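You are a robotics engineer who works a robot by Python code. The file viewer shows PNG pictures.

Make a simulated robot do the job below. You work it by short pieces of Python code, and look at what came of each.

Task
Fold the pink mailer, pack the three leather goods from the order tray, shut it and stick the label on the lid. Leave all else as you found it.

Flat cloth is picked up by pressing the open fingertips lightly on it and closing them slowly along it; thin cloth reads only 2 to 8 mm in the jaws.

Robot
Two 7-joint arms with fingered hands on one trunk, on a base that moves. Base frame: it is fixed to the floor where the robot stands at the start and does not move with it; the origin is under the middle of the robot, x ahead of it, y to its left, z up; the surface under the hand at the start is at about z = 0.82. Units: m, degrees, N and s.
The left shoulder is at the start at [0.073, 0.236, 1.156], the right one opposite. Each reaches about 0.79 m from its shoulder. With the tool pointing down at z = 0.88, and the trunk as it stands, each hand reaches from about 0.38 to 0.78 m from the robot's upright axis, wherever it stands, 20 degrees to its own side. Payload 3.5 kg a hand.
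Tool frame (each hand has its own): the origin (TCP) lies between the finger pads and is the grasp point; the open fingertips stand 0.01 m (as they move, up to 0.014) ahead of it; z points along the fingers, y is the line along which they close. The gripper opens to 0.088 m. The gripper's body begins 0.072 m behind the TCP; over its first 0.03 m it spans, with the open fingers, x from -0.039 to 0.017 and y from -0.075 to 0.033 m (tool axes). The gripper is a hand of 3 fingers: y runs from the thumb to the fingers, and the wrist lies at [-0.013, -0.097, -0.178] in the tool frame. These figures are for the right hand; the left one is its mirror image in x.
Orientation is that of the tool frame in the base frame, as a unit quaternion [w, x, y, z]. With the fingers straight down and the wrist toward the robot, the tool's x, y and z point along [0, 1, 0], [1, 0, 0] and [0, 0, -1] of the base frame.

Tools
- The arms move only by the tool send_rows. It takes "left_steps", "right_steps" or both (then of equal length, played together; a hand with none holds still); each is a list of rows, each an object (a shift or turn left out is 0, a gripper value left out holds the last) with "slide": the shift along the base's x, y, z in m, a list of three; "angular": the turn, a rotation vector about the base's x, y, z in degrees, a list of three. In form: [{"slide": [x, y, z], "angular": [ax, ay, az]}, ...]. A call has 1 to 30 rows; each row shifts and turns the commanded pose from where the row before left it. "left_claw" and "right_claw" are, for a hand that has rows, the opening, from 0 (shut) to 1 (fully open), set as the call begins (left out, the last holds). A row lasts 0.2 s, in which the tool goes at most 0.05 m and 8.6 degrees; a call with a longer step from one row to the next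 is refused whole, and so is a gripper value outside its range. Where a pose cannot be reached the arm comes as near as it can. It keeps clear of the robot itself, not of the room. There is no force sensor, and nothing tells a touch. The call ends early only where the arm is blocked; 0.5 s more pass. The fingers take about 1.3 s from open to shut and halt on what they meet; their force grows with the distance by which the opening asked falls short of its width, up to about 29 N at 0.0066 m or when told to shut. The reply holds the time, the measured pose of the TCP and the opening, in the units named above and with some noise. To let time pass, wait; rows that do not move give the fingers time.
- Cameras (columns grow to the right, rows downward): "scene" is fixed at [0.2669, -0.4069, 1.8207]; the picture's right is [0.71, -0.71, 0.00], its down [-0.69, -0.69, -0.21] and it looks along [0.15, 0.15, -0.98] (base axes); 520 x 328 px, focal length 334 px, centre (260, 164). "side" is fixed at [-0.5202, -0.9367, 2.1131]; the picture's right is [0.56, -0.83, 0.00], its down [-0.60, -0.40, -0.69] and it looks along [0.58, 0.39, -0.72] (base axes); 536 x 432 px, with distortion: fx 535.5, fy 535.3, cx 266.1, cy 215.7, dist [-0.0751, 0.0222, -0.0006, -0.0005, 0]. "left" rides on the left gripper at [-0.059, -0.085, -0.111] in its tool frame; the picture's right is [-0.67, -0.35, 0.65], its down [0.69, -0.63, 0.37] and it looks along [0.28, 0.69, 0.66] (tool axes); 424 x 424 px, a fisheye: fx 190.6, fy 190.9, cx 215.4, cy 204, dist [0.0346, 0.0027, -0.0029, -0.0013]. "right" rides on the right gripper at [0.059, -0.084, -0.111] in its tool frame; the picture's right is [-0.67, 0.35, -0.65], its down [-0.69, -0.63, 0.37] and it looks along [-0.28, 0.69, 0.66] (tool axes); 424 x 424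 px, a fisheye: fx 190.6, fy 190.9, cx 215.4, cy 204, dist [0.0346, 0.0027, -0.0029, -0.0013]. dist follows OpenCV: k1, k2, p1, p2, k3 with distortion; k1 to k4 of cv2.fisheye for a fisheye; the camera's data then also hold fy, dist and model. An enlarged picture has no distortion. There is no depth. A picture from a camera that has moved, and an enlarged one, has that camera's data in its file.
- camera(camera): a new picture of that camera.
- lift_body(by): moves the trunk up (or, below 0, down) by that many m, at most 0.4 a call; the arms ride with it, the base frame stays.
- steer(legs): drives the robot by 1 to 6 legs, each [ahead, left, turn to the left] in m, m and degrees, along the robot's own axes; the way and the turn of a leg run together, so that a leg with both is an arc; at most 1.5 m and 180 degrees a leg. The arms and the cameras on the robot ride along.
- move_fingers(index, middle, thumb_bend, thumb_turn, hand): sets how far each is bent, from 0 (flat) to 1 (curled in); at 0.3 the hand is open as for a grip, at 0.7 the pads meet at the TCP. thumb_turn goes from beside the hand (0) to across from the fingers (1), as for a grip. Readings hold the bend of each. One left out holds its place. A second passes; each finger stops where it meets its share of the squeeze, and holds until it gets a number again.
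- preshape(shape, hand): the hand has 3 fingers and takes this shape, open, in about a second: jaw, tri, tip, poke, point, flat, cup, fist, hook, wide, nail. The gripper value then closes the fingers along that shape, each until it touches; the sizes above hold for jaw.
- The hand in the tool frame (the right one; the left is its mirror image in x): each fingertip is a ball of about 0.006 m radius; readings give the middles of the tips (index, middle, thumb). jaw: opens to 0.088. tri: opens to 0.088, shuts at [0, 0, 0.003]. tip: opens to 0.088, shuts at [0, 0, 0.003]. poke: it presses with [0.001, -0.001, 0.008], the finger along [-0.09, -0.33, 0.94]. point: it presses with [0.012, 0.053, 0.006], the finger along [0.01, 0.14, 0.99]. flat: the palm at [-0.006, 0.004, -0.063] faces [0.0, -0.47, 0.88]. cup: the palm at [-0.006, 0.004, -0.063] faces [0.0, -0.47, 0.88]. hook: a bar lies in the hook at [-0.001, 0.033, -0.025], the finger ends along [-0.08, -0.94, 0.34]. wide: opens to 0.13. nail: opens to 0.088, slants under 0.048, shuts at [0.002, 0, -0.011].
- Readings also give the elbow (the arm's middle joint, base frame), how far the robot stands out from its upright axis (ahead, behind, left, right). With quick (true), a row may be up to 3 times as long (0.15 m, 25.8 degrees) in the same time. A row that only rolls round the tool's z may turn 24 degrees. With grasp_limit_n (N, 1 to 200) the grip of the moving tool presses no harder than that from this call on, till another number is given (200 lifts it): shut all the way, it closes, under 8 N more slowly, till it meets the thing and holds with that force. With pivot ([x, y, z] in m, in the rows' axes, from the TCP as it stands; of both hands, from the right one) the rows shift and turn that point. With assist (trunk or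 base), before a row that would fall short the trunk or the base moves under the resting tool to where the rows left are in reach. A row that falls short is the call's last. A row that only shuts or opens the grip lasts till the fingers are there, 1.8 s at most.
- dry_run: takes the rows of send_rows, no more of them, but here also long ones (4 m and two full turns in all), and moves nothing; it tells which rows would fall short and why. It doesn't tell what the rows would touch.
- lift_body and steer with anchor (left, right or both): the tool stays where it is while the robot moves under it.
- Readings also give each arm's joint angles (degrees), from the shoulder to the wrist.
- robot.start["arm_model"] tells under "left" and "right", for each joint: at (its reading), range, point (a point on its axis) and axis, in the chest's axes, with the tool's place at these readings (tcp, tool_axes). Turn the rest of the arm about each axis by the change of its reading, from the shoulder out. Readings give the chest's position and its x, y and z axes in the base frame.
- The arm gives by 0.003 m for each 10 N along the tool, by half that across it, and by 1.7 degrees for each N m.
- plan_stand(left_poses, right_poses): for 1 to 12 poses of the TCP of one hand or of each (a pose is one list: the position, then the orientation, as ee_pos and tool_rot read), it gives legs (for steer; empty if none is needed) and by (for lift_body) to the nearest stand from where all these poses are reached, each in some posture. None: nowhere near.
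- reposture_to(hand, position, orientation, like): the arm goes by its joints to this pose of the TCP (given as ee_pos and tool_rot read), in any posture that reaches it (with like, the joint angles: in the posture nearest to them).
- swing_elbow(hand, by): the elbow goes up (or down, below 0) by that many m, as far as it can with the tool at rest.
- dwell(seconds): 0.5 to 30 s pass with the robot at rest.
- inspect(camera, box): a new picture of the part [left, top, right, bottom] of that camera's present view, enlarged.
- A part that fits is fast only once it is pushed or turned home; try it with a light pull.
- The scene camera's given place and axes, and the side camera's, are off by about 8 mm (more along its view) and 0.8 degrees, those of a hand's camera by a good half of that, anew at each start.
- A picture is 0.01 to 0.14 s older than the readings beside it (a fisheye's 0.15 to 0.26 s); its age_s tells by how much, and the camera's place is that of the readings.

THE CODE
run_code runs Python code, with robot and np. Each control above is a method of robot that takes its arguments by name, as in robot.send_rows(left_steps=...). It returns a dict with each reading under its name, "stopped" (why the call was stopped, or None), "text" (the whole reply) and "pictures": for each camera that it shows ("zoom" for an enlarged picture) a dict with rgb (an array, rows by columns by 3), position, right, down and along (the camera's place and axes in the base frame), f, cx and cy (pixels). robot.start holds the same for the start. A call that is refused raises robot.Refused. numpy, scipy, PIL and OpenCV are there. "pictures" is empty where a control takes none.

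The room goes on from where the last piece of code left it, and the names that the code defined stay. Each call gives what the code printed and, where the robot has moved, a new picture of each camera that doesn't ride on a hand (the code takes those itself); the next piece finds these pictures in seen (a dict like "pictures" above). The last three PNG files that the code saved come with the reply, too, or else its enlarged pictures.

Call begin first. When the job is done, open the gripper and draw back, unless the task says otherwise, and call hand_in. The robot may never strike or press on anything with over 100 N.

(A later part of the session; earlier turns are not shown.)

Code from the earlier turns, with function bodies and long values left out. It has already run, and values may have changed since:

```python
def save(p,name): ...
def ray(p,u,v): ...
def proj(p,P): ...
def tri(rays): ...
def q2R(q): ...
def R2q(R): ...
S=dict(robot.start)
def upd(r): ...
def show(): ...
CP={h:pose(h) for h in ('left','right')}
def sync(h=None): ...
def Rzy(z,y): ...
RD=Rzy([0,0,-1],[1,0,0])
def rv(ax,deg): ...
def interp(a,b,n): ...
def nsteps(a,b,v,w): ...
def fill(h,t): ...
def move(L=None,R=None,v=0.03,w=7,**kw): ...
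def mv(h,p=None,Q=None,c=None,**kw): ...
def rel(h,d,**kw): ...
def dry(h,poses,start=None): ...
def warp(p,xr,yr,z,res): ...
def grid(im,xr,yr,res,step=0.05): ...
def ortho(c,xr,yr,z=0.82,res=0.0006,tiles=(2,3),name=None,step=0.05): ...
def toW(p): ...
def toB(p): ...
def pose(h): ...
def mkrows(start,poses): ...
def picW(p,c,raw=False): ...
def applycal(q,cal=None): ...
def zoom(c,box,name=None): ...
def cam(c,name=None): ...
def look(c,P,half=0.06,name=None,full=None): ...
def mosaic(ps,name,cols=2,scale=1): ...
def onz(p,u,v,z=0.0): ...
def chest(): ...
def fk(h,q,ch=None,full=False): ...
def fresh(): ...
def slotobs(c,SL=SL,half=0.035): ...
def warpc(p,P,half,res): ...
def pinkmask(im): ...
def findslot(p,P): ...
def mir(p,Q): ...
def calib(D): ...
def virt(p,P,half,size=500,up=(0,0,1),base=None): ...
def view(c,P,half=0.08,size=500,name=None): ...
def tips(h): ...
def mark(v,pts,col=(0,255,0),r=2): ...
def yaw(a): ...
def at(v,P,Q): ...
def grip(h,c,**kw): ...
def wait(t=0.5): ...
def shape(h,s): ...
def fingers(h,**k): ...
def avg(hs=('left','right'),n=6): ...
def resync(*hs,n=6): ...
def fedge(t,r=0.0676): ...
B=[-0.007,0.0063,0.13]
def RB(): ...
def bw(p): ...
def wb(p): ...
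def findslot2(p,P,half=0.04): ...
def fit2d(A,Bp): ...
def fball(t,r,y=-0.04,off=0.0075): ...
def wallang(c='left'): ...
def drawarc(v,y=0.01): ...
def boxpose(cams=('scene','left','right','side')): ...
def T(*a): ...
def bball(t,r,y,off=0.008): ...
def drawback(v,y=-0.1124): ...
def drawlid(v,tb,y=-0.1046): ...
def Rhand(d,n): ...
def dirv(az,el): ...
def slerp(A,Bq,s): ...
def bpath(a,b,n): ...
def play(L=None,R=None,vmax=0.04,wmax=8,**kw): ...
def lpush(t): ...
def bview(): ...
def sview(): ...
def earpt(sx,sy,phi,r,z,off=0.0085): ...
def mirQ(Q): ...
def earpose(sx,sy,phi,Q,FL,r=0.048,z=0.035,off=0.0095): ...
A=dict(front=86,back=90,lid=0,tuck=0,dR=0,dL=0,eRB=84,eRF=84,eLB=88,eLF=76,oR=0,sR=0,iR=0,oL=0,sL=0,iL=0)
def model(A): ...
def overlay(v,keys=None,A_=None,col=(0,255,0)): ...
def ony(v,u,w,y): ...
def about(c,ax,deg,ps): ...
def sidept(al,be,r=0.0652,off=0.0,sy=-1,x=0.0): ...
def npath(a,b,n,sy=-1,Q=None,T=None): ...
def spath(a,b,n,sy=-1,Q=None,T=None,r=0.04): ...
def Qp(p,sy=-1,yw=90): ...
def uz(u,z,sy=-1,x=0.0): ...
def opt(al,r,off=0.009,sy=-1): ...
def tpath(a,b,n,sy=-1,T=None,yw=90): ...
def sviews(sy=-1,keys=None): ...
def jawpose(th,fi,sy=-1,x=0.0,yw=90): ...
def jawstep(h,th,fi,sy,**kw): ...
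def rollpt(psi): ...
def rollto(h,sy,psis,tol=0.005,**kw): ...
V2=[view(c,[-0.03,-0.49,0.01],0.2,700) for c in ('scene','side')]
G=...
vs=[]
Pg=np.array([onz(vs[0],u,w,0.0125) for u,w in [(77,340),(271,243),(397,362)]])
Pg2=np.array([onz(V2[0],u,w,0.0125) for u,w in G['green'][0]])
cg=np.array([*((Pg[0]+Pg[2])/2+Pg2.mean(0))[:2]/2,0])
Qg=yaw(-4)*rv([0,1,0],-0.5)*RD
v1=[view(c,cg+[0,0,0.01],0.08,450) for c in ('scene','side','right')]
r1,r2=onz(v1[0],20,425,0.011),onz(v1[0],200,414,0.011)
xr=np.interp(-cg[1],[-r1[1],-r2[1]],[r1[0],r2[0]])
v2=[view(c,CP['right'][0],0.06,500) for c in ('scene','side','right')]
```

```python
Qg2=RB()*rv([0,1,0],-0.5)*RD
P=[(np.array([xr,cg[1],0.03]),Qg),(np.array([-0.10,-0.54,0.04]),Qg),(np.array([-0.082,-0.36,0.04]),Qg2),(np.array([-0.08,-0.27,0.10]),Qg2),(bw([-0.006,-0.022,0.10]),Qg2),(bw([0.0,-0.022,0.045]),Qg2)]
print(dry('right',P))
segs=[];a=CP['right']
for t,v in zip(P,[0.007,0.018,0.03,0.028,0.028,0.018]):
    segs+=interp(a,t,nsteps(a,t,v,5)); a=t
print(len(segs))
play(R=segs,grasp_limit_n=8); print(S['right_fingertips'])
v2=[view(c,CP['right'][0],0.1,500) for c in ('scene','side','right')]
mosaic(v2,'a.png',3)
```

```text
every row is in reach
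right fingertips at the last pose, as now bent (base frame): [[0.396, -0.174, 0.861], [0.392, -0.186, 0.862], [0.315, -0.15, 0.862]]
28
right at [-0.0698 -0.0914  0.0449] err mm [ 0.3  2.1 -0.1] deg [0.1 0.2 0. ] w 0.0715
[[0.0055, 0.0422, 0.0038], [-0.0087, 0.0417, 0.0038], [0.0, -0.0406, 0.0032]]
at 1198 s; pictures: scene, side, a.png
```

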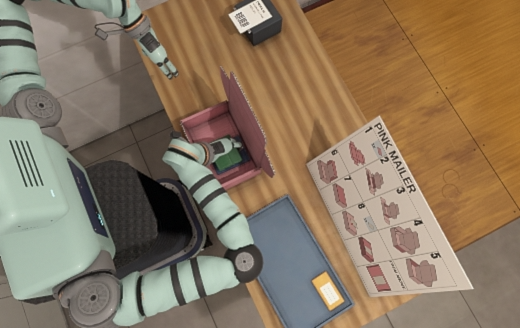

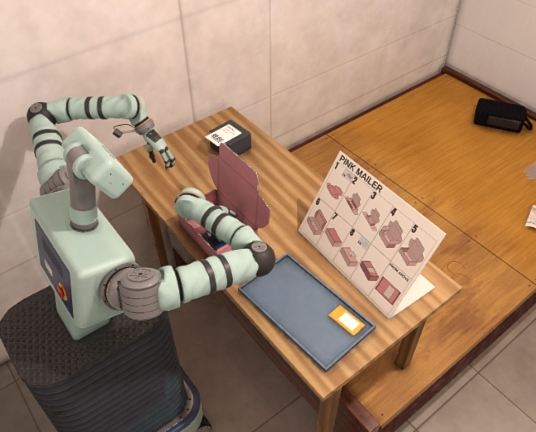

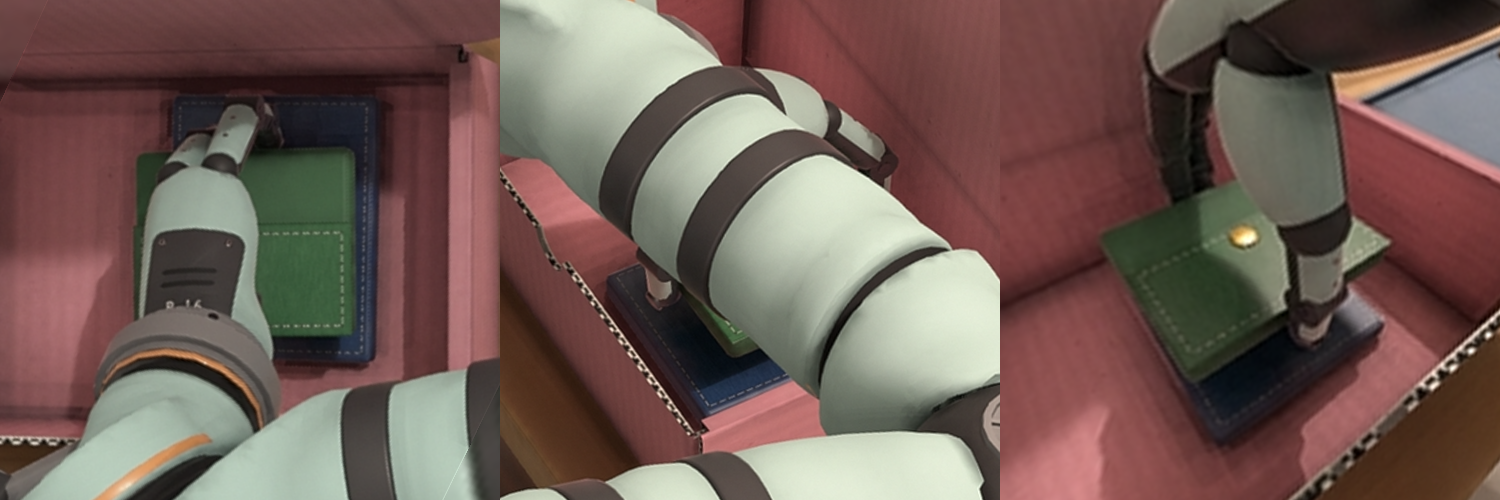

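```python
mv('right',bw([0.001,-0.024,0.0245]),None,v=0.006)
grip('right',0.92,grasp_limit_n=200); wait()
rel('right',[0,0,0.03],v=0.01,quiet=True); rel('right',[-0.008,0,0.06],quiet=True)
mv('right',np.array([-0.09,-0.3,0.12]),None,quiet=True)
cy=np.array([0.0265,-0.5755,0]); Qy=yaw(4.7)*RD
mv('right',cy+[-0.05,0,0.07],Qy,c=0.66,quiet=True); wait()
V=[view('scene',bw([0,0.0,0.03]),0.15,500),view('right',cy+[0,0,0.01],0.08,500),view('scene',cy+[0,0,0.01],0.08,500)]
mosaic(V,'a.png',3)
print(dry('right',[(cy+[0,0,0.07],Qy),(cy+[0,0,0.0],Qy)]))
```

```text
right at [-0.0693 -0.0949  0.026 ] err mm [-0.2  0.6  1.5] deg [0.1 0.2 0. ] w 0.0714
every row is in reach
right fingertips at the last pose, as now bent (base frame): [[0.327, -0.654, 0.817], [0.324, -0.668, 0.816], [0.257, -0.642, 0.817]]
at 1208 s; pictures: scene, side, a.png
```

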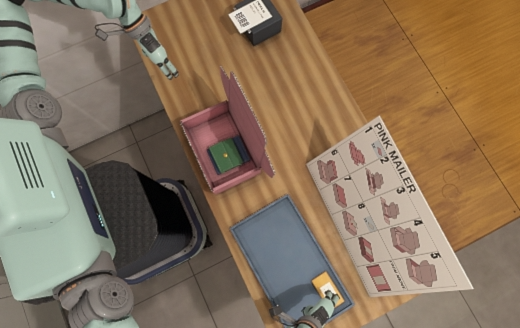

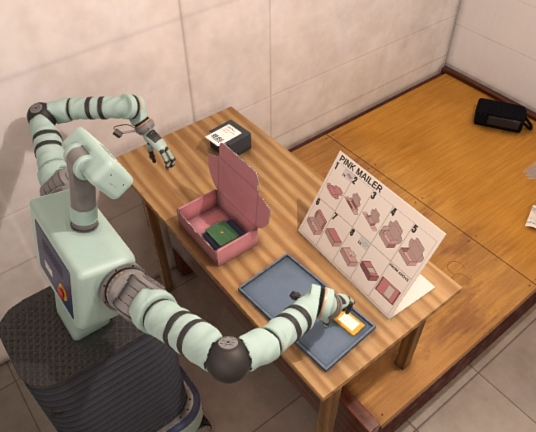

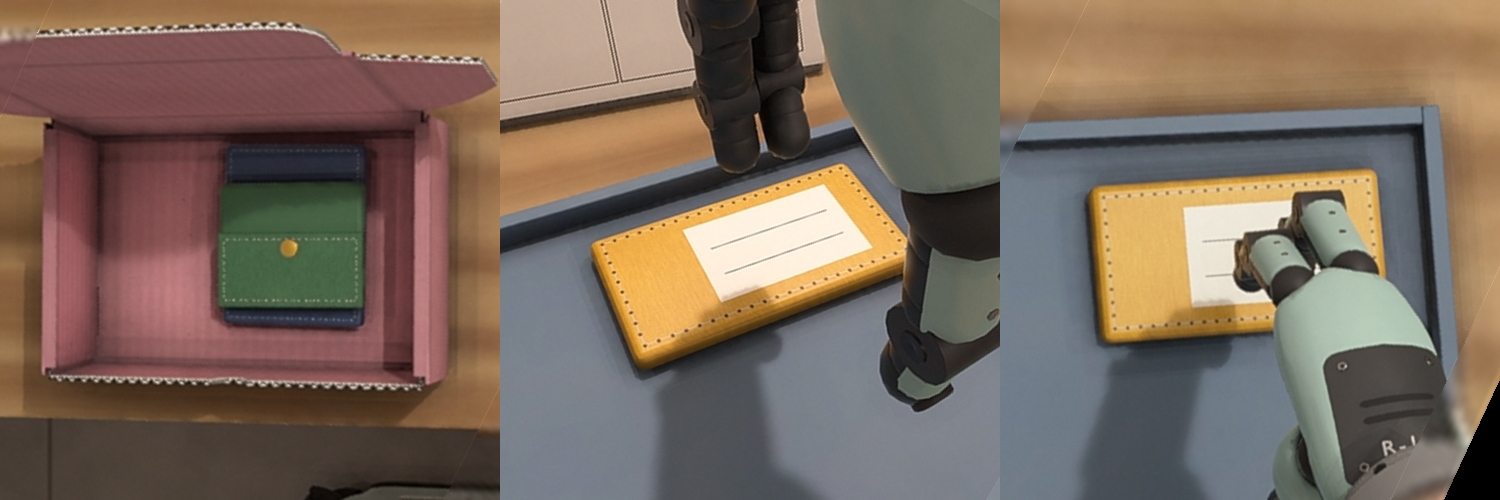

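```python
Py=np.array([onz(V[2],u,w,0.0105) for u,w in [(91,184),(378,168),(388,327),(102,345)]]); print(Py.round(4))
Py2=np.array([onz(V[1],u,w,0.0105) for u,w in [(90,243),(343,161),(139,366)]]); print(Py2.round(4))
print('rim inner',onz(V[2],240,134,0.011),onz(V[1],200,178,0.011))
grip('right',1.0); wait()
FJ=np.array(S['right_fingertips'][:2]).mean(0); print(FJ)
Qy2=yaw(4)*rv([0,1,0],3)*RD
resync('right',n=3)
mv('right',*at(FJ,[0.0565,-0.573,0.028],Qy2),v=0.012); wait(); print(tips('right').round(4).tolist())
v1=[view(c,[0.05,-0.573,0.01],0.05,450) for c in ('scene','side','right')]
mosaic(v1,'a.png',3)
```

```text
[[ 0.0463 -0.5237  0.0105]
 [ 0.0541 -0.6179  0.0105]
 [ 0.0025 -0.621   0.0105]
 [-0.0047 -0.5275  0.0105]]
[[ 0.0462 -0.5278  0.0105]
 [ 0.055  -0.6212  0.0105]
 [-0.0039 -0.532   0.0105]]
rim inner [ 0.0637 -0.572   0.011 ] [ 0.0631 -0.5699  0.011 ]
[-0.0021  0.049   0.0029]
right resync mm [0.5 2.  0.4] sd [0. 0. 0.]
right at [ 0.008  -0.5742  0.0303] err mm [ 0.3  0.1 -3.2] deg [ 0.1  0.1 -0.4] w 0.0827
[[0.0566, -0.5659, 0.026], [0.0568, -0.5805, 0.0233], [-0.0426, -0.5776, 0.0322]]
at 1217 s; pictures: scene, side, a.png
```

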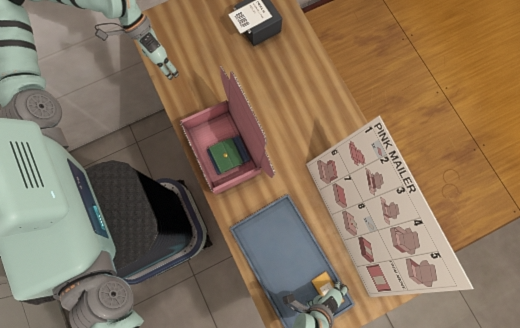

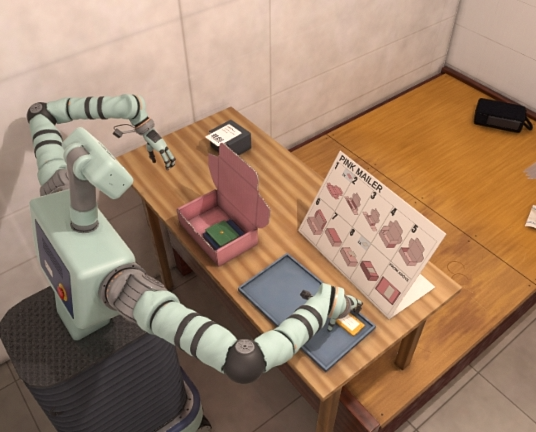

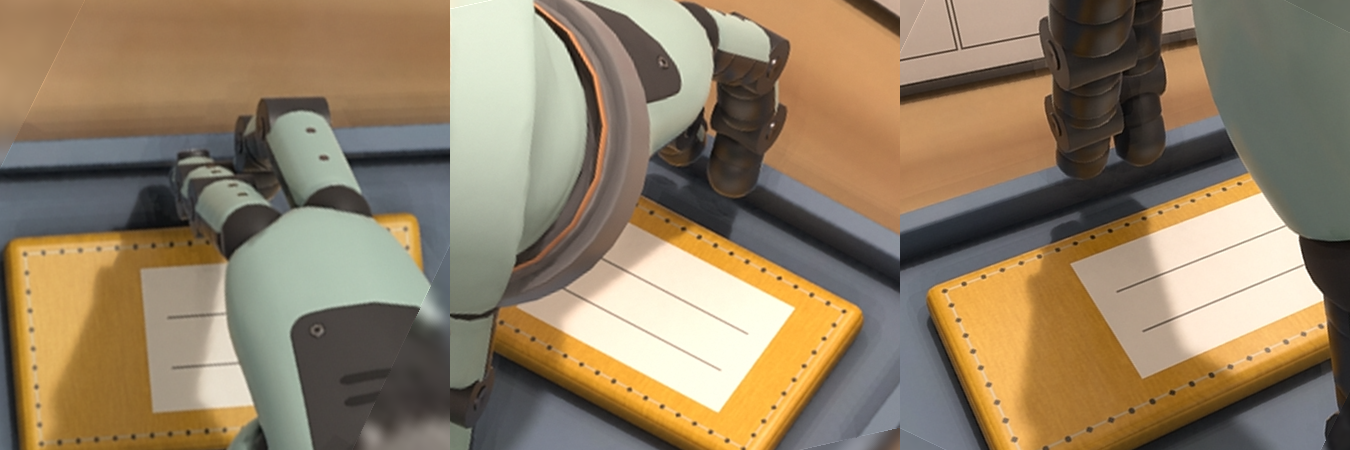

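```python
for x,z in [(0.056,0.018),(0.055,0.014),(0.053,0.0125)]:
    mv('right',*at(FJ,[x,-0.573,z],Qy2),v=0.002); wait(); print(tips('right').round(4).tolist())
v1=[view(c,[0.04,-0.573,0.01],0.07,450) for c in ('scene','side','right')]
mv('right',*at(FJ,[0.012,-0.575,0.0125],Qy2),v=0.005); wait(); print(tips('right').round(4).tolist())
rel('right',[0.004,0,0.0],quiet=True); rel('right',[0.0,0,0.05],v=0.015,quiet=True); wait()
v2=[view(c,[-0.01,-0.573,0.01],0.08,450) for c in ('scene','side','right')]
mosaic(v1+v2,'a.png',3)
```

```text
right at [ 0.0081 -0.5758  0.0235] err mm [ 0.9 -1.5 -0. ] deg [ 0.1  0.1 -0.4] w 0.0827
[[0.0569, -0.5674, 0.0193], [0.0571, -0.582, 0.0166], [-0.0423, -0.5791, 0.0255]]
right at [ 0.0066 -0.5764  0.018 ] err mm [ 0.4 -2.1 -1.5] deg [ 0.1 -0.  -0.4] w 0.0827
[[0.0553, -0.5682, 0.0139], [0.0555, -0.5828, 0.0112], [-0.0439, -0.5799, 0.0197]]
right at [ 0.0053 -0.576   0.0187] err mm [ 1.1 -1.7  0.7] deg [ 0.1 -0.  -0.4] w 0.0827
[[0.054, -0.5678, 0.0146], [0.0542, -0.5824, 0.0119], [-0.0452, -0.5795, 0.0204]]
right at [-0.0376 -0.5777  0.0176] err mm [-0.7 -1.4 -0.4] deg [ 0.  -0.1 -0.4] w 0.0824
[[0.0116, -0.5694, 0.0136], [0.0134, -0.5834, 0.012], [-0.0878, -0.5808, 0.0195]]
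at 1227 s; pictures: scene, side, a.png
```

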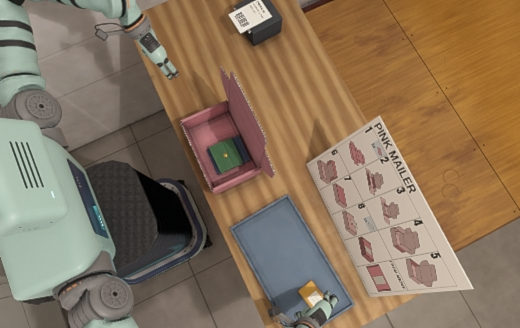

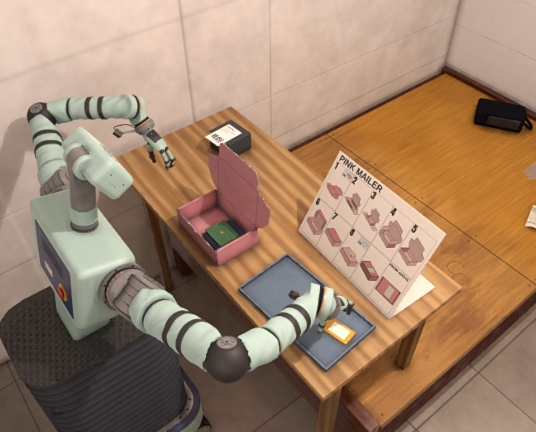

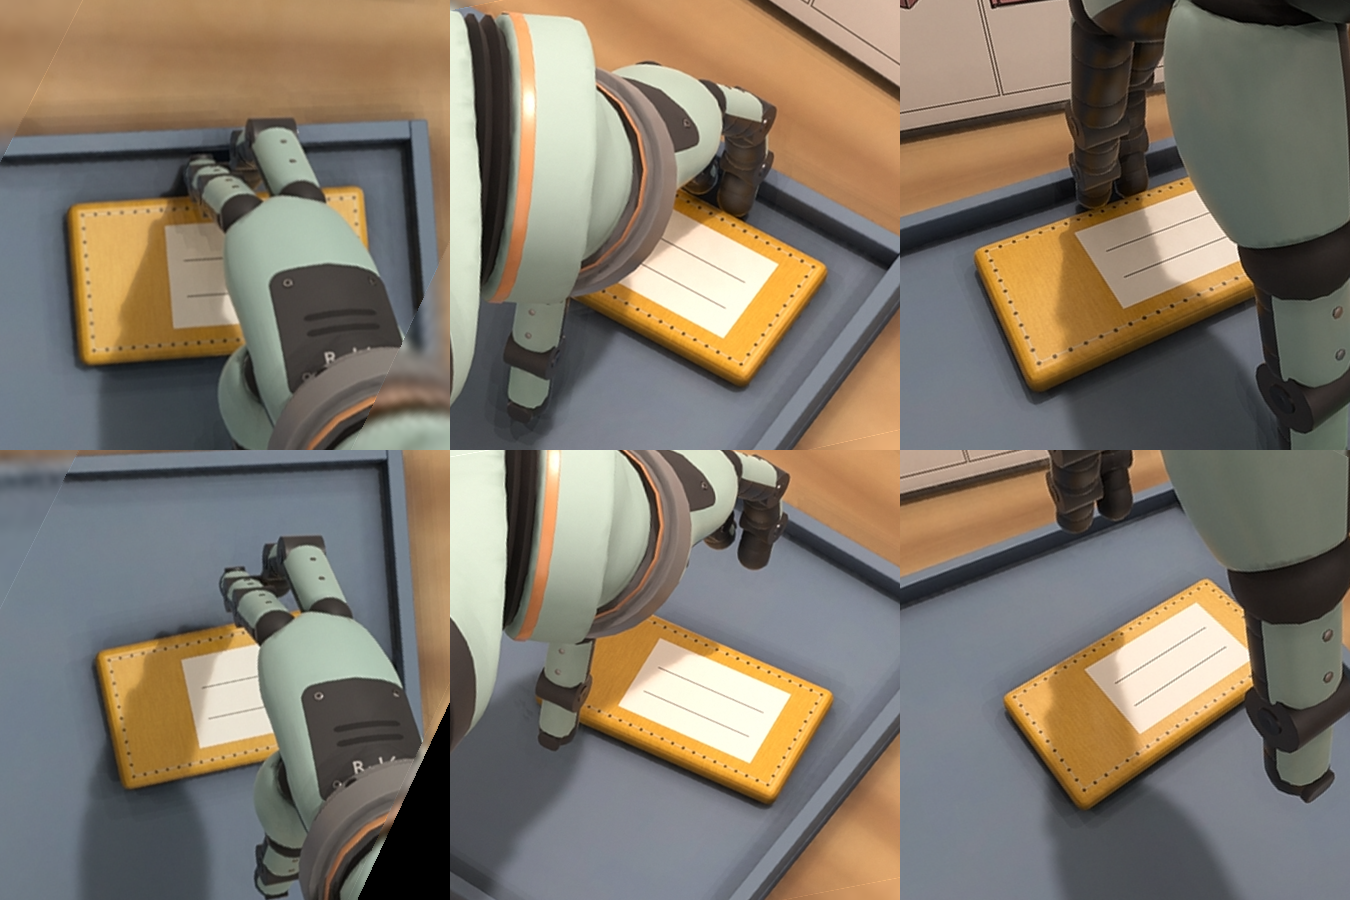

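```python
Pa=np.array([onz(v2[2],u,w,0.0105) for u,w in [(103,246),(305,127),(186,352)]]); print(Pa.round(4))
Pb_=np.array([onz(v2[0],u,w,0.0105) for u,w in [(98,202),(125,338)]]); print(Pb_.round(4))
Pc=np.array([onz(v2[1],u,w,0.0105) for u,w in [(384,245),(322,348)]]); print(Pc.round(4))
cy=(Pa[1]+Pa[2])/2; d=Pa[0]-Pa[1]; yy=np.degrees(np.arctan2(-d[0],d[1])); print(cy,yy, (Pb_.mean(0)+Pc.mean(0))/2)
cy=(cy+(Pb_.mean(0)+Pc.mean(0))/2)/2; cy[2]=0
Qy=yaw(yy)*RD
mv('right',cy+[0,0,0.04],Qy,quiet=True)
shape('right','nail'); grip('right',0.655); wait(); print(S['right_gripper_width'],S['right_fingertips'])
ft=np.array(S['right_fingertips']); MN=(ft[0]+ft[2])/2
mv('right',*at(MN,cy+[0,0,0.024],Qy),v=0.008); wait(); print(tips('right').round(4).tolist())
v1=[view(c,cy+[0,0,0.01],0.06,450) for c in ('scene','side','right')]
mosaic(v1,'a.png',3)
```

```text
[[-0.0007 -0.5309  0.0105]
 [ 0.0193 -0.6217  0.0105]
 [-0.0481 -0.5424  0.0105]]
[[-0.0026 -0.5271  0.0105]
 [-0.0504 -0.5368  0.0105]]
[[ 0.0193 -0.6219  0.0105]
 [-0.028  -0.6319  0.0105]]
[-0.0144 -0.582   0.0105] 12.407785575756629 [-0.0154 -0.5794  0.0105]
0.0575 [[0.0001, 0.0354, -0.0051], [-0.0077, -0.0035, -0.0389], [0.0003, -0.0351, -0.006]]
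right at [-0.0133 -0.5815  0.0196] err mm [ 1.7 -0.5  1.2] deg [ 0.2  0.  -0.4] w 0.0575
[[0.0212, -0.574, 0.0249], [-0.0152, -0.5899, 0.0587], [-0.0478, -0.5885, 0.0258]]
at 1232 s; pictures: scene, side, a.png
```

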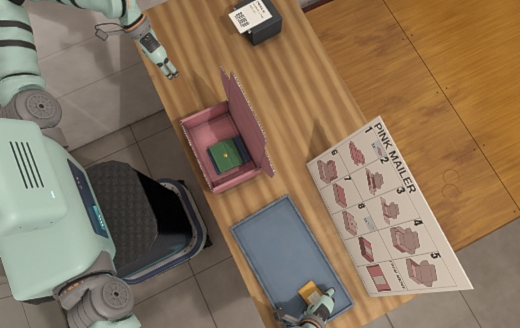

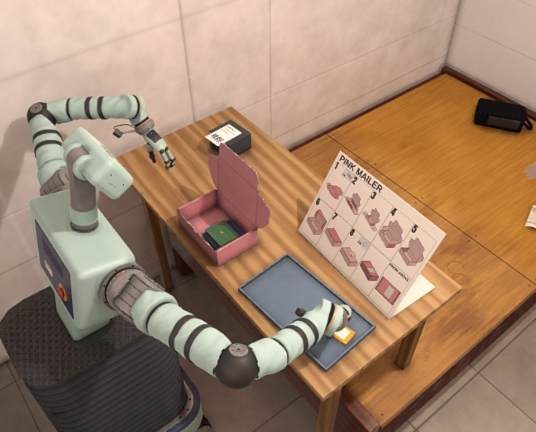

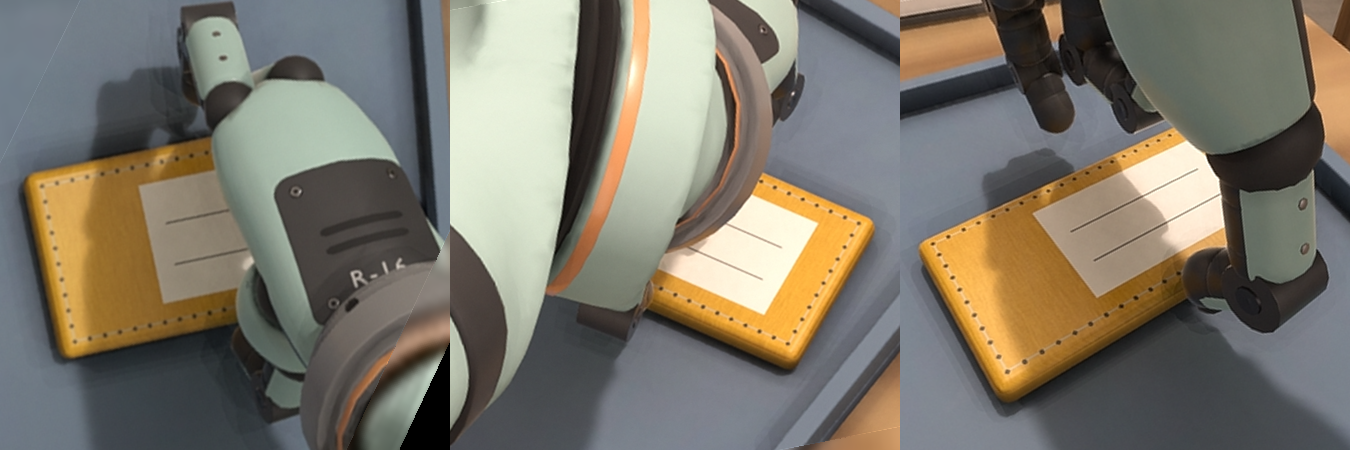

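```python
cy2=cy+[-0.001,0,0]
for z in [0.013,0.0095]:
    mv('right',*at(MN,cy2+[0,0,z],Qy),v=0.003); wait(); print(tips('right').round(4).tolist())
v1=[view('right',cy+[0,0,0.01],0.06,450)]
p0=CP['right'][0]
play(R=[(p0+[0,0,-0.001*k],Qy) for k in (1,2,3,3.5,3.5)],rc=0.3,grasp_limit_n=5); wait(); print(S['right_gripper_width'],S['right_fingertips'],tips('right').round(4).tolist())
v1+=[view('right',cy+[0,0,0.01],0.06,450)]
rel('right',[0,0,0.018],v=0.005); wait(); print(S['right_gripper_width'],S['right_fingertips'],tips('right').round(4).tolist())
v1+=[view('right',cy+[0,0,0.02],0.06,450)]
mosaic(v1,'a.png',3)
```

```text
right at [-0.0137 -0.5812  0.008 ] err mm [ 2.3 -0.2  0.6] deg [ 0.2  0.  -0.4] w 0.0576
[[0.0208, -0.5736, 0.013], [-0.0156, -0.5895, 0.0468], [-0.0482, -0.5882, 0.0139]]
right at [-0.0139 -0.581   0.0075] err mm [ 2.1 -0.1  3.6] deg [ 0.1 -0.1 -0.4] w 0.0572
[[0.0211, -0.5736, 0.0128], [-0.0153, -0.5893, 0.0467], [-0.0479, -0.588, 0.0139]]
right at [-0.0162 -0.5823  0.0027] err mm [-0.2 -1.4  2.3] deg [ 0.1 -0.1 -0.5] w 0.0495
0.0458 [[0.0002, 0.0291, -0.0098], [-0.0071, -0.0027, -0.0461], [0.0014, -0.0287, -0.0112]] [[0.0122, -0.5761, 0.0123], [-0.0175, -0.5899, 0.0485], [-0.0446, -0.5869, 0.0135]]
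right at [-0.0156 -0.5827  0.0177] err mm [ 0.4 -1.7 -0.7] deg [ 0.2  0.  -0.4] w 0.0447
0.0447 [[0.0002, 0.0291, -0.0098], [-0.0076, -0.0017, -0.0482], [0.0014, -0.0287, -0.0112]] [[0.0127, -0.5765, 0.0273], [-0.0157, -0.5907, 0.0657], [-0.044, -0.5874, 0.0287]]
at 1238 s; pictures: scene, side, a.png
```

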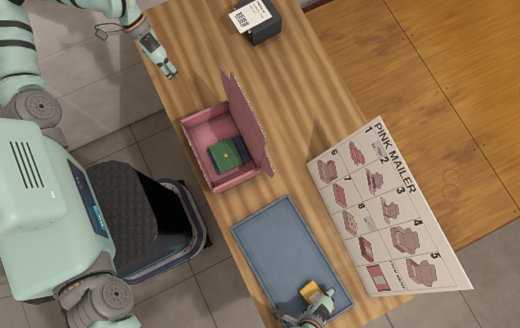

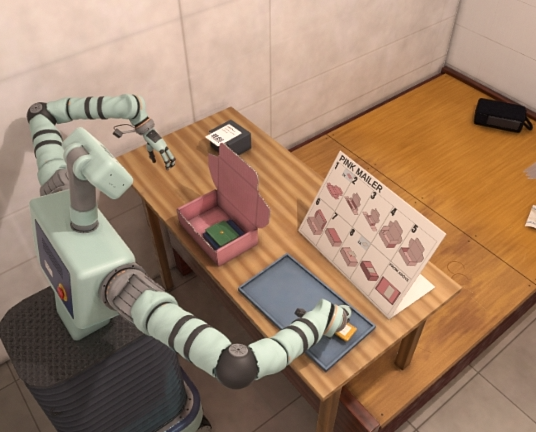

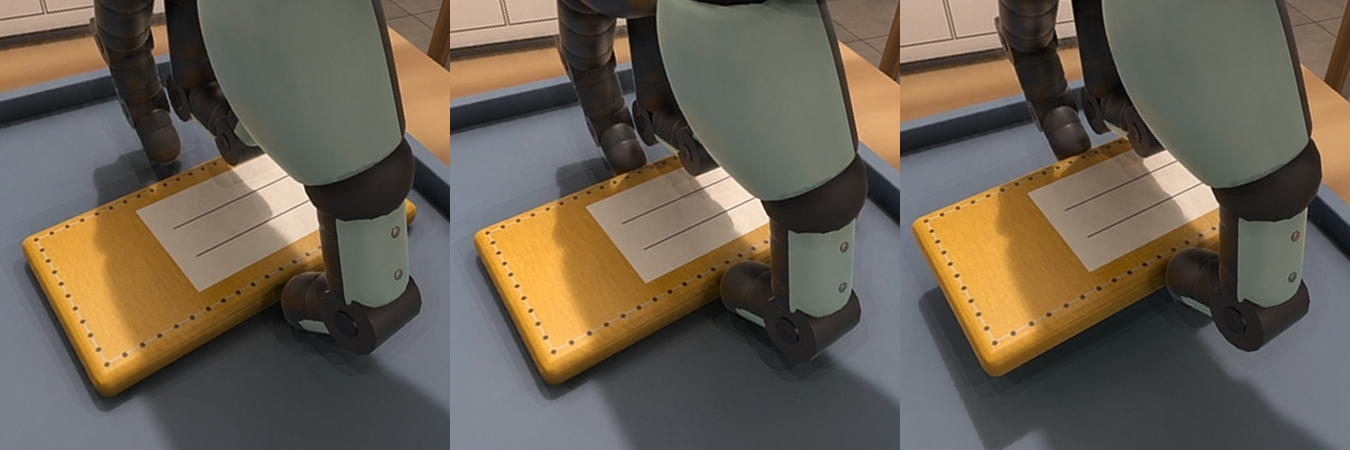

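```python
v1=[view('right',CP['right'][0]+[0,0,0.005],0.04,500)]
print(S['right_gripper_width'])
Qy3=RB()*RD
P=[(np.array([-0.05,-0.5,0.022]),Qy3),(np.array([-0.078,-0.38,0.024]),Qy3),(np.array([-0.078,-0.28,0.095]),Qy3),(bw([-0.006,-0.022,0.095]),Qy3),(bw([-0.002,-0.022,0.04]),Qy3)]
segs=[];a=CP['right']
for t,v in zip(P[:2],[0.022,0.028]):
    segs+=interp(a,t,nsteps(a,t,v,4)); a=t
play(R=segs); print(S['right_gripper_width'],S['right_fingertips'])
v1+=[view('right',CP['right'][0]+[0,0,0.005],0.04,500)]
if S['right_gripper_width']>0.04:
    segs=[];a=CP['right']
    for t,v in zip(P[2:],[0.025,0.027,0.018]):
        segs+=interp(a,t,nsteps(a,t,v,4)); a=t
    play(R=segs); print(S['right_gripper_width'],S['right_fingertips'])
v1+=[view('scene',CP['right'][0]+[0,0,0.005],0.1,500)]
mosaic(v1,'a.png',3)
```

```text
0.0447
right at [-0.0794 -0.3823  0.0257] err mm [-1.4 -2.3  1.7] deg [ 0.1 -0.2 -0.2] w 0.0447
0.0447 [[0.0002, 0.0291, -0.0098], [-0.0076, -0.0017, -0.0482], [0.0014, -0.0287, -0.0112]]
right at [-0.0718 -0.0976  0.041 ] err mm [ 0.3 -4.1  1. ] deg [ 0.1 -0.2 -0.2] w 0.0447
0.0447 [[0.0002, 0.0291, -0.0098], [-0.0076, -0.0017, -0.0482], [0.0014, -0.0287, -0.0112]]
at 1245 s; pictures: scene, side, a.png
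```

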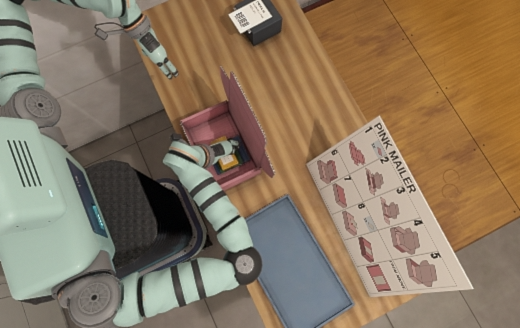

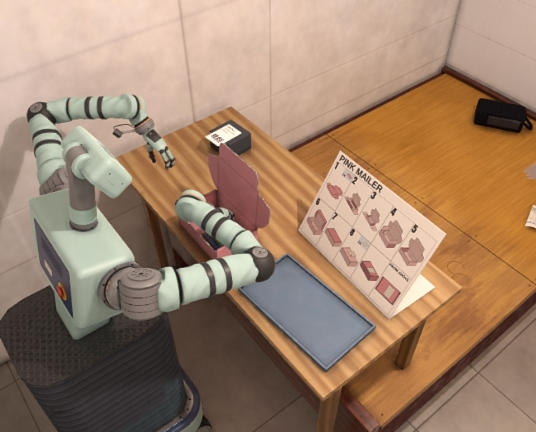

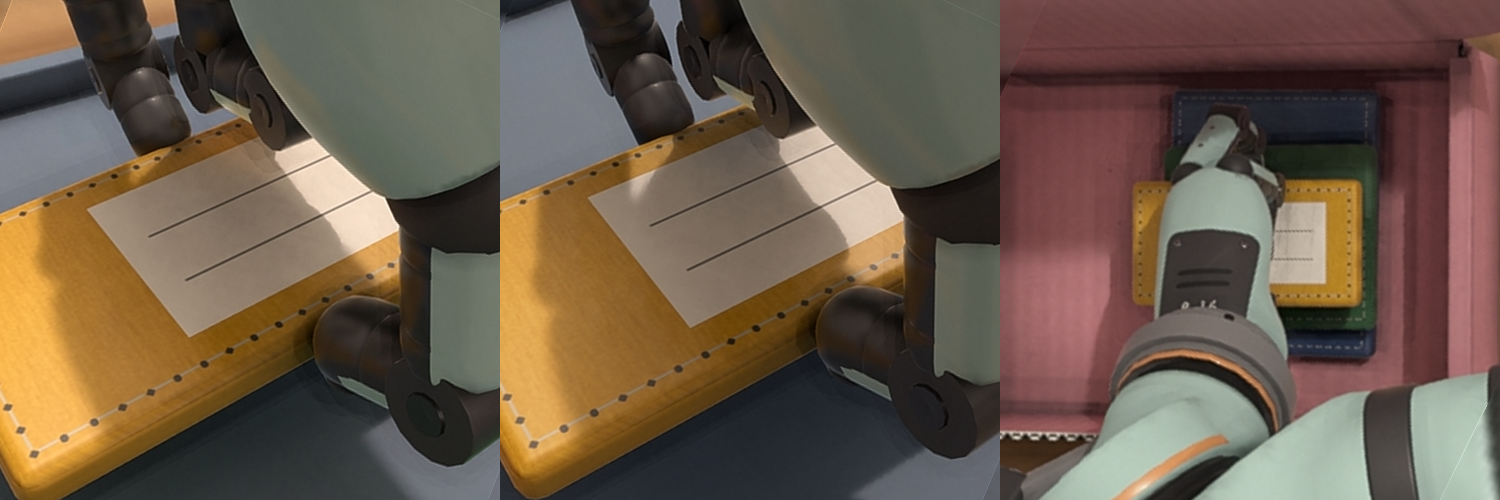

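```python
mv('right',bw([-0.001,-0.021,0.0255]),None,v=0.004)
p0=CP['right'][0]
play(R=[(p0+[0,0,0.001*k],Qy3) for k in (0.5,1.5,3,4,4,4)],rc=0.68,grasp_limit_n=200); wait()
rel('right',[0,0,0.03],v=0.008,quiet=True); rel('right',[-0.008,0,0.06],quiet=True)
mv('right',np.array([-0.13,-0.30,0.16]),yaw(50)*RD,quiet=True); shape('right','jaw')
V=[view(c,bw([0,0.0,0.05]),0.19,600) for c in ('scene','side','right')]
mosaic([overlay(v,['base','front','back','oL','oR','lid','tuck','dL','dR']) for v in V],'a.png',3)
```

```text
right at [-0.0713 -0.0943  0.026 ] err mm [-0.2 -1.8  0.5] deg [ 0.1 -0.2 -0.2] w 0.0447
right at [-0.071  -0.0942  0.0296] err mm [ 0.1 -1.8  0.1] deg [ 0.1 -0.2 -0.2] w 0.06
at 1255 s; pictures: scene, side, a.png
```

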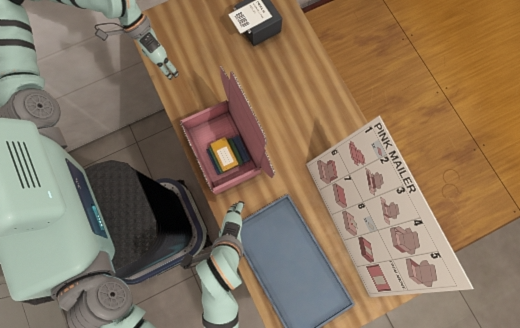

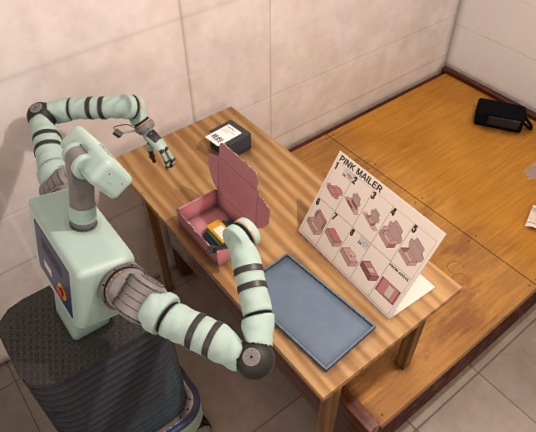

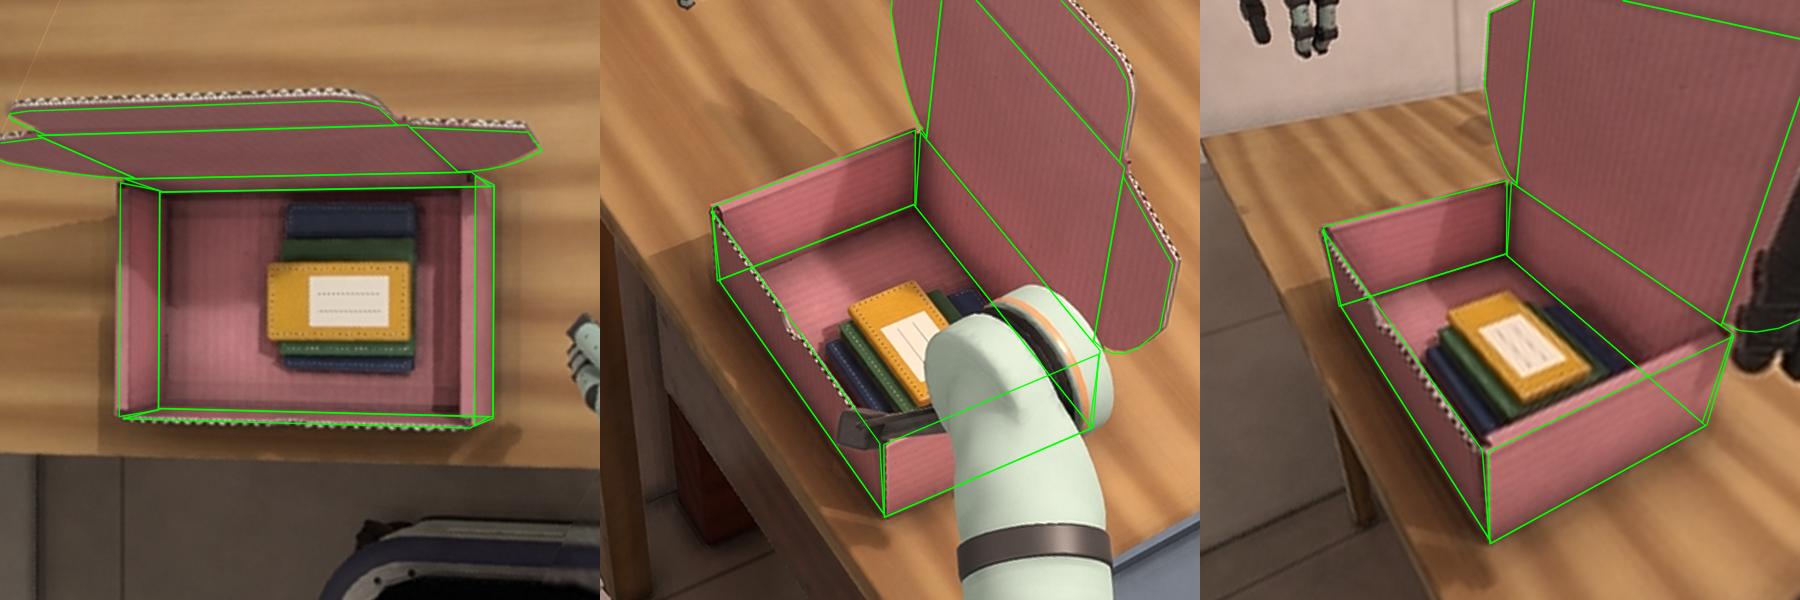

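```python
def hinge(): return np.array([0.074+0.0676*np.cos(np.radians(A['back'])),0,0.0015+0.0676*np.sin(np.radians(A['back']))])
def lax(th):
    t=np.radians(th); return np.array([-np.cos(t),0,np.sin(t)]),np.array([-np.sin(t),0,-np.cos(t)])
def lb(th,s,w,y): es,ew=lax(th); return hinge()+s*es+w*ew+np.array([0,y,0])
def lp(th,s,w,y): return bw(lb(th,s,w,y))
def setlid(th): A['lid']=180-A['back']-th
LK=['lid','tuck','dL','dR']
B[:]=[-0.0705,-0.071,-0.2]; A['back']=87.5; setlid(96)
V=[view(c,lp(96,0.13,0,0),0.17,700) for c in ('scene','side','left','right')]
mosaic([overlay(v,LK+['front','back']) for v in V],'a.png',2)
mosaic([view('side',lp(96,0.15,0,-0.1),0.04,500),view('right',lp(96,0.15,0,-0.1),0.04,500),view('left',lp(96,0.15,0,0.1),0.04,500)],'b.png',3)
for tilt in (0,25,40):
    QL=RB()*rv([1,0,0],-tilt)*rv([0,1,0],6)*RD; QR=RB()*rv([1,0,0],tilt)*rv([0,1,0],6)*RD
    print(tilt,QL.apply([0,0,1]).round(2),dry('left',[(lp(96,0.26,0,0.08),QL),(lp(96,0.185,0,0.05),QL)]).split('\n')[0]); print(dry('right',[(lp(96,0.26,0,-0.07),QR),(lp(96,0.185,0,-0.04),QR)]).split('\n')[0])
```

```text
0 [-0.1   0.   -0.99] every row is in reach
every row is in reach
25 [-0.11 -0.42 -0.9 ] every row is in reach
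every row is in reach
40 [-0.11 -0.64 -0.76] every row is in reach
every row is in reach
at 1255 s; pictures: scene, side, a.png, b.png
```

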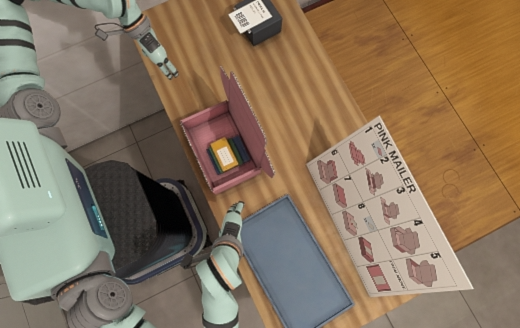

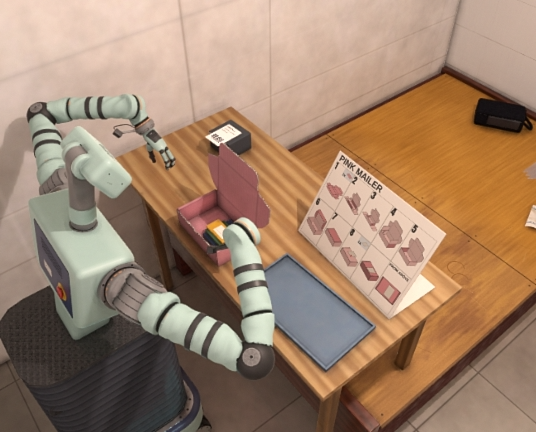

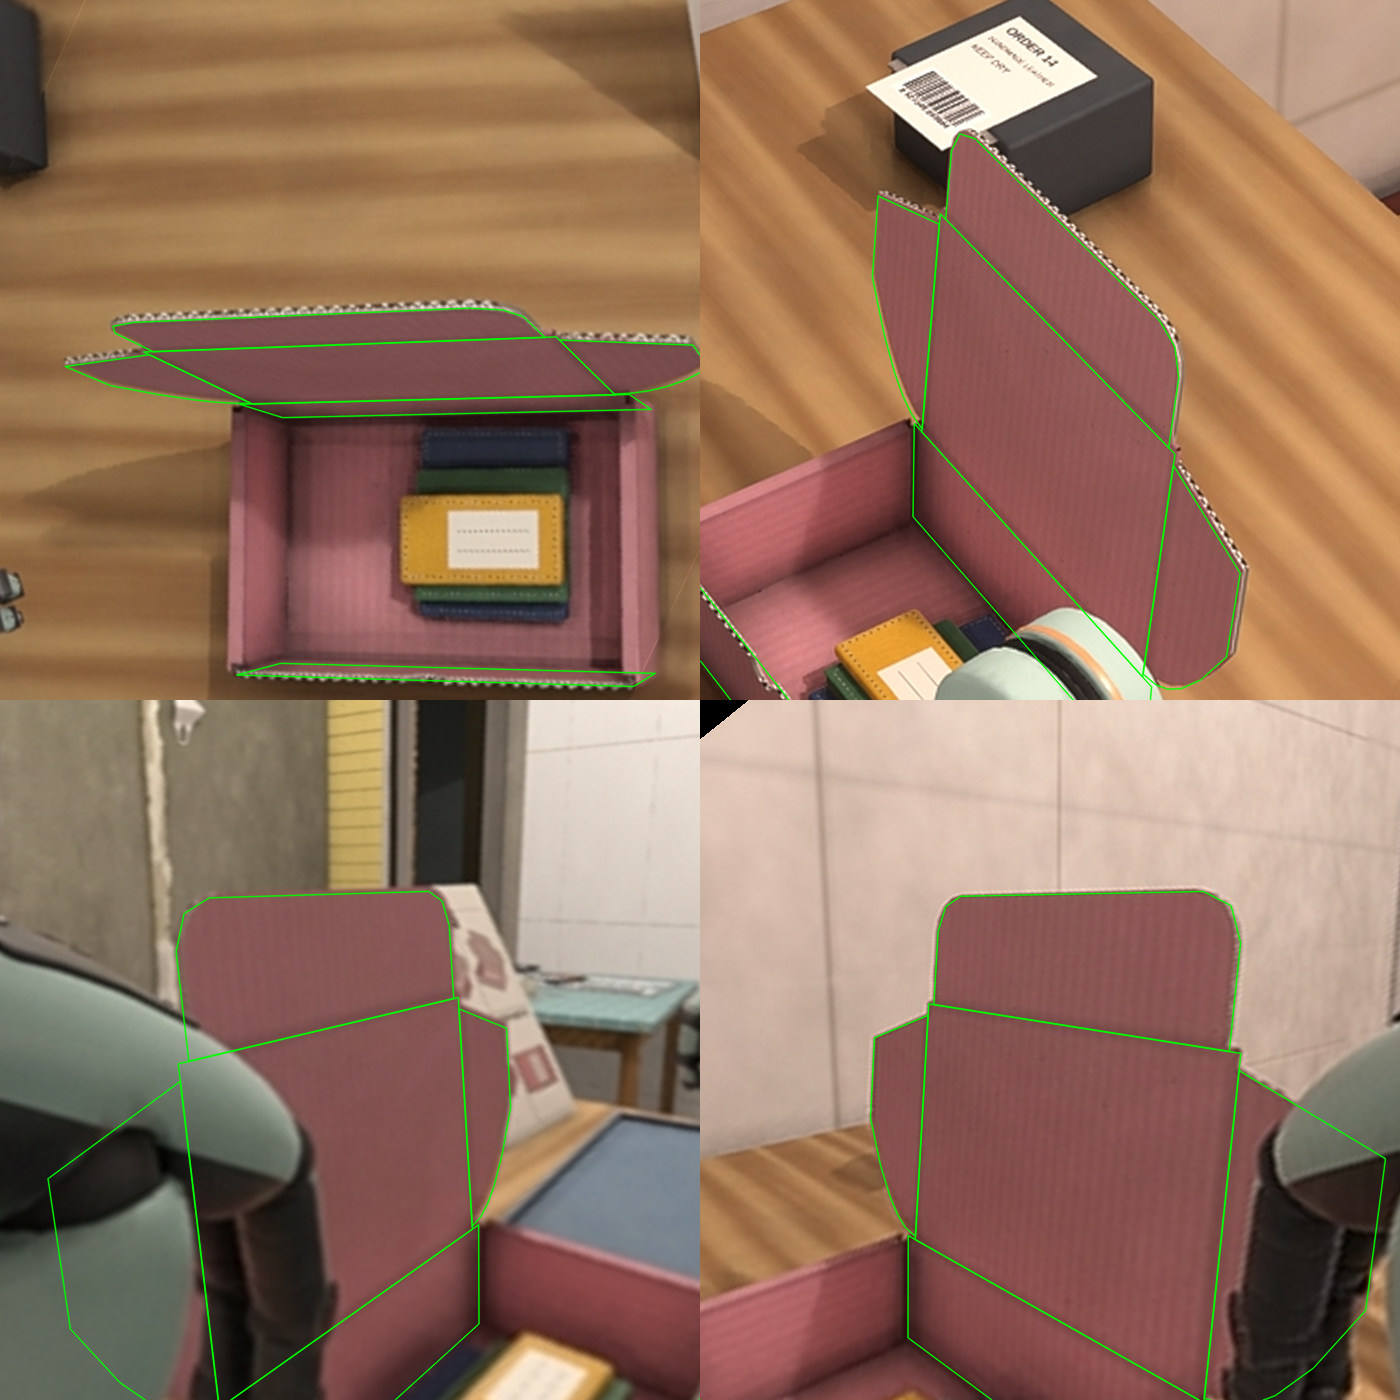

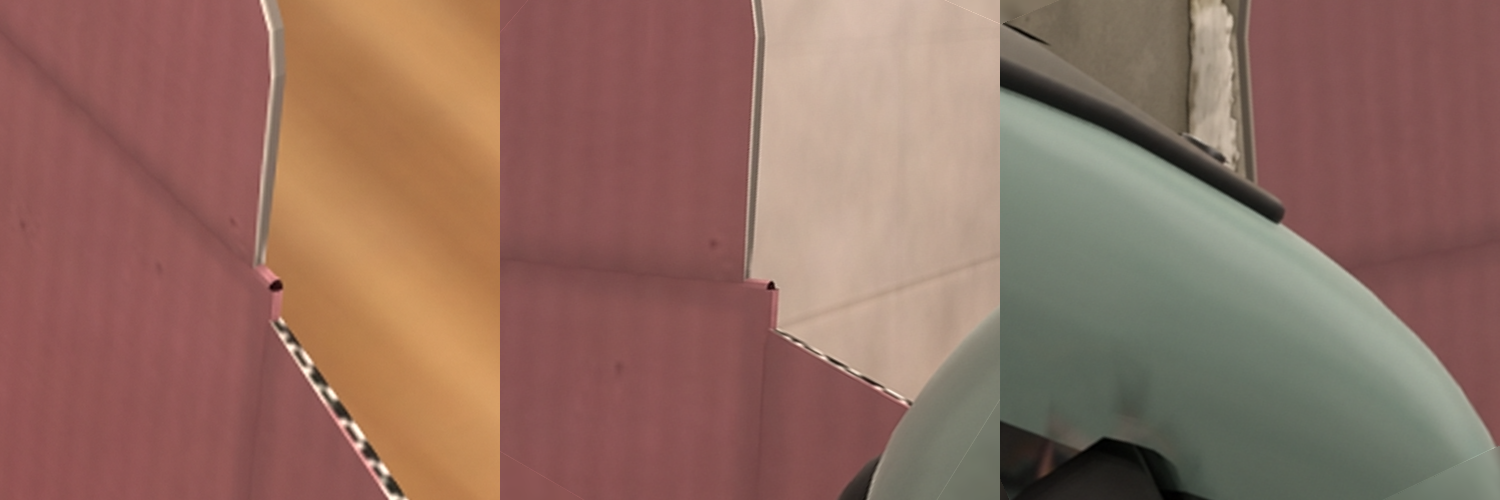

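```python
def dpt(th,de,sy,s=0.07,r=0.048,off=0.0075):
    d=np.radians(de); return lp(th,s,r*np.sin(d)-off*np.cos(d),sy*(0.1046+r*np.cos(d)+off*np.sin(d)))
def dnorm(th,de,sy):
    d=np.radians(de); es,ew=lax(th); return RB().apply(-np.cos(d)*ew+np.array([0,sy*np.sin(d),0]))
def dpose(th,de,sy,FL,s=0.07,r=0.048,off=0.0075):
    Q=Qp(-65,sy,np.interp(de,[0,90],[96,80])); n=dnorm(th,de,sy); c=FL.mean(0); ex=-min(Q.apply(FL-c)@n)
    return at(c,dpt(th,de,sy,s,r,off+ex),Q)
mv('left',bw([-0.004,0.064,0.12]),RB()*yaw(-12)*RD,c=0.8,quiet=True)
resync('left','right',n=3)
mv('left',bw([-0.004,0.064,0.03]),RB()*yaw(-12)*RD,v=0.02,quiet=True)
mv('left',bw([-0.004,0.064,0.005]),None,v=0.006)
grip('right',0.0); wait(); FR=np.array(S['right_fingertips']); print(FR)
dp=[dpose(95,de,-1,FR) for de in np.linspace(-12,94,19)]
pre=(dp[0][0]+RB().apply([0.005,-0.06,0.01]),dp[0][1])
print(dry('right',[pre]+dp))
mv('right',np.array([-0.08,-0.33,0.15]),Qp(-45,-1,80),quiet=True)
mv('right',*pre); wait()
V=[view(c,lp(96,0.07,0,-0.14),0.13,500) for c in ('scene','side','left')]
mosaic([overlay(v,LK) for v in V],'a.png',3)
```

```text
left resync mm [-0.7 -0.5  0.8] sd [0. 0. 0.]
right resync mm [-0.7 -0.9  1.5] sd [0.1 0.  0. ]
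left at [-0.0741 -0.0066  0.011 ] err mm [0.2 0.4 6. ] deg [ 0.2 -0.5  0.1] w 0.0708
[[ 0.0053 -0.0048  0.0017]
 [-0.0089 -0.0001  0.0019]
 [-0.0009  0.0055 -0.0025]]
every row is in reach
right fingertips at the last pose, as now bent (base frame): [[0.352, -0.255, 0.957], [0.366, -0.259, 0.961], [0.358, -0.257, 0.967]]
right at [ 0.0407 -0.2807  0.1471] err mm [ 1.9 -0.   0.4] deg [ 0.3 -0.1 -0.1] w 0.0002
at 1271 s; pictures: scene, side, a.png
```

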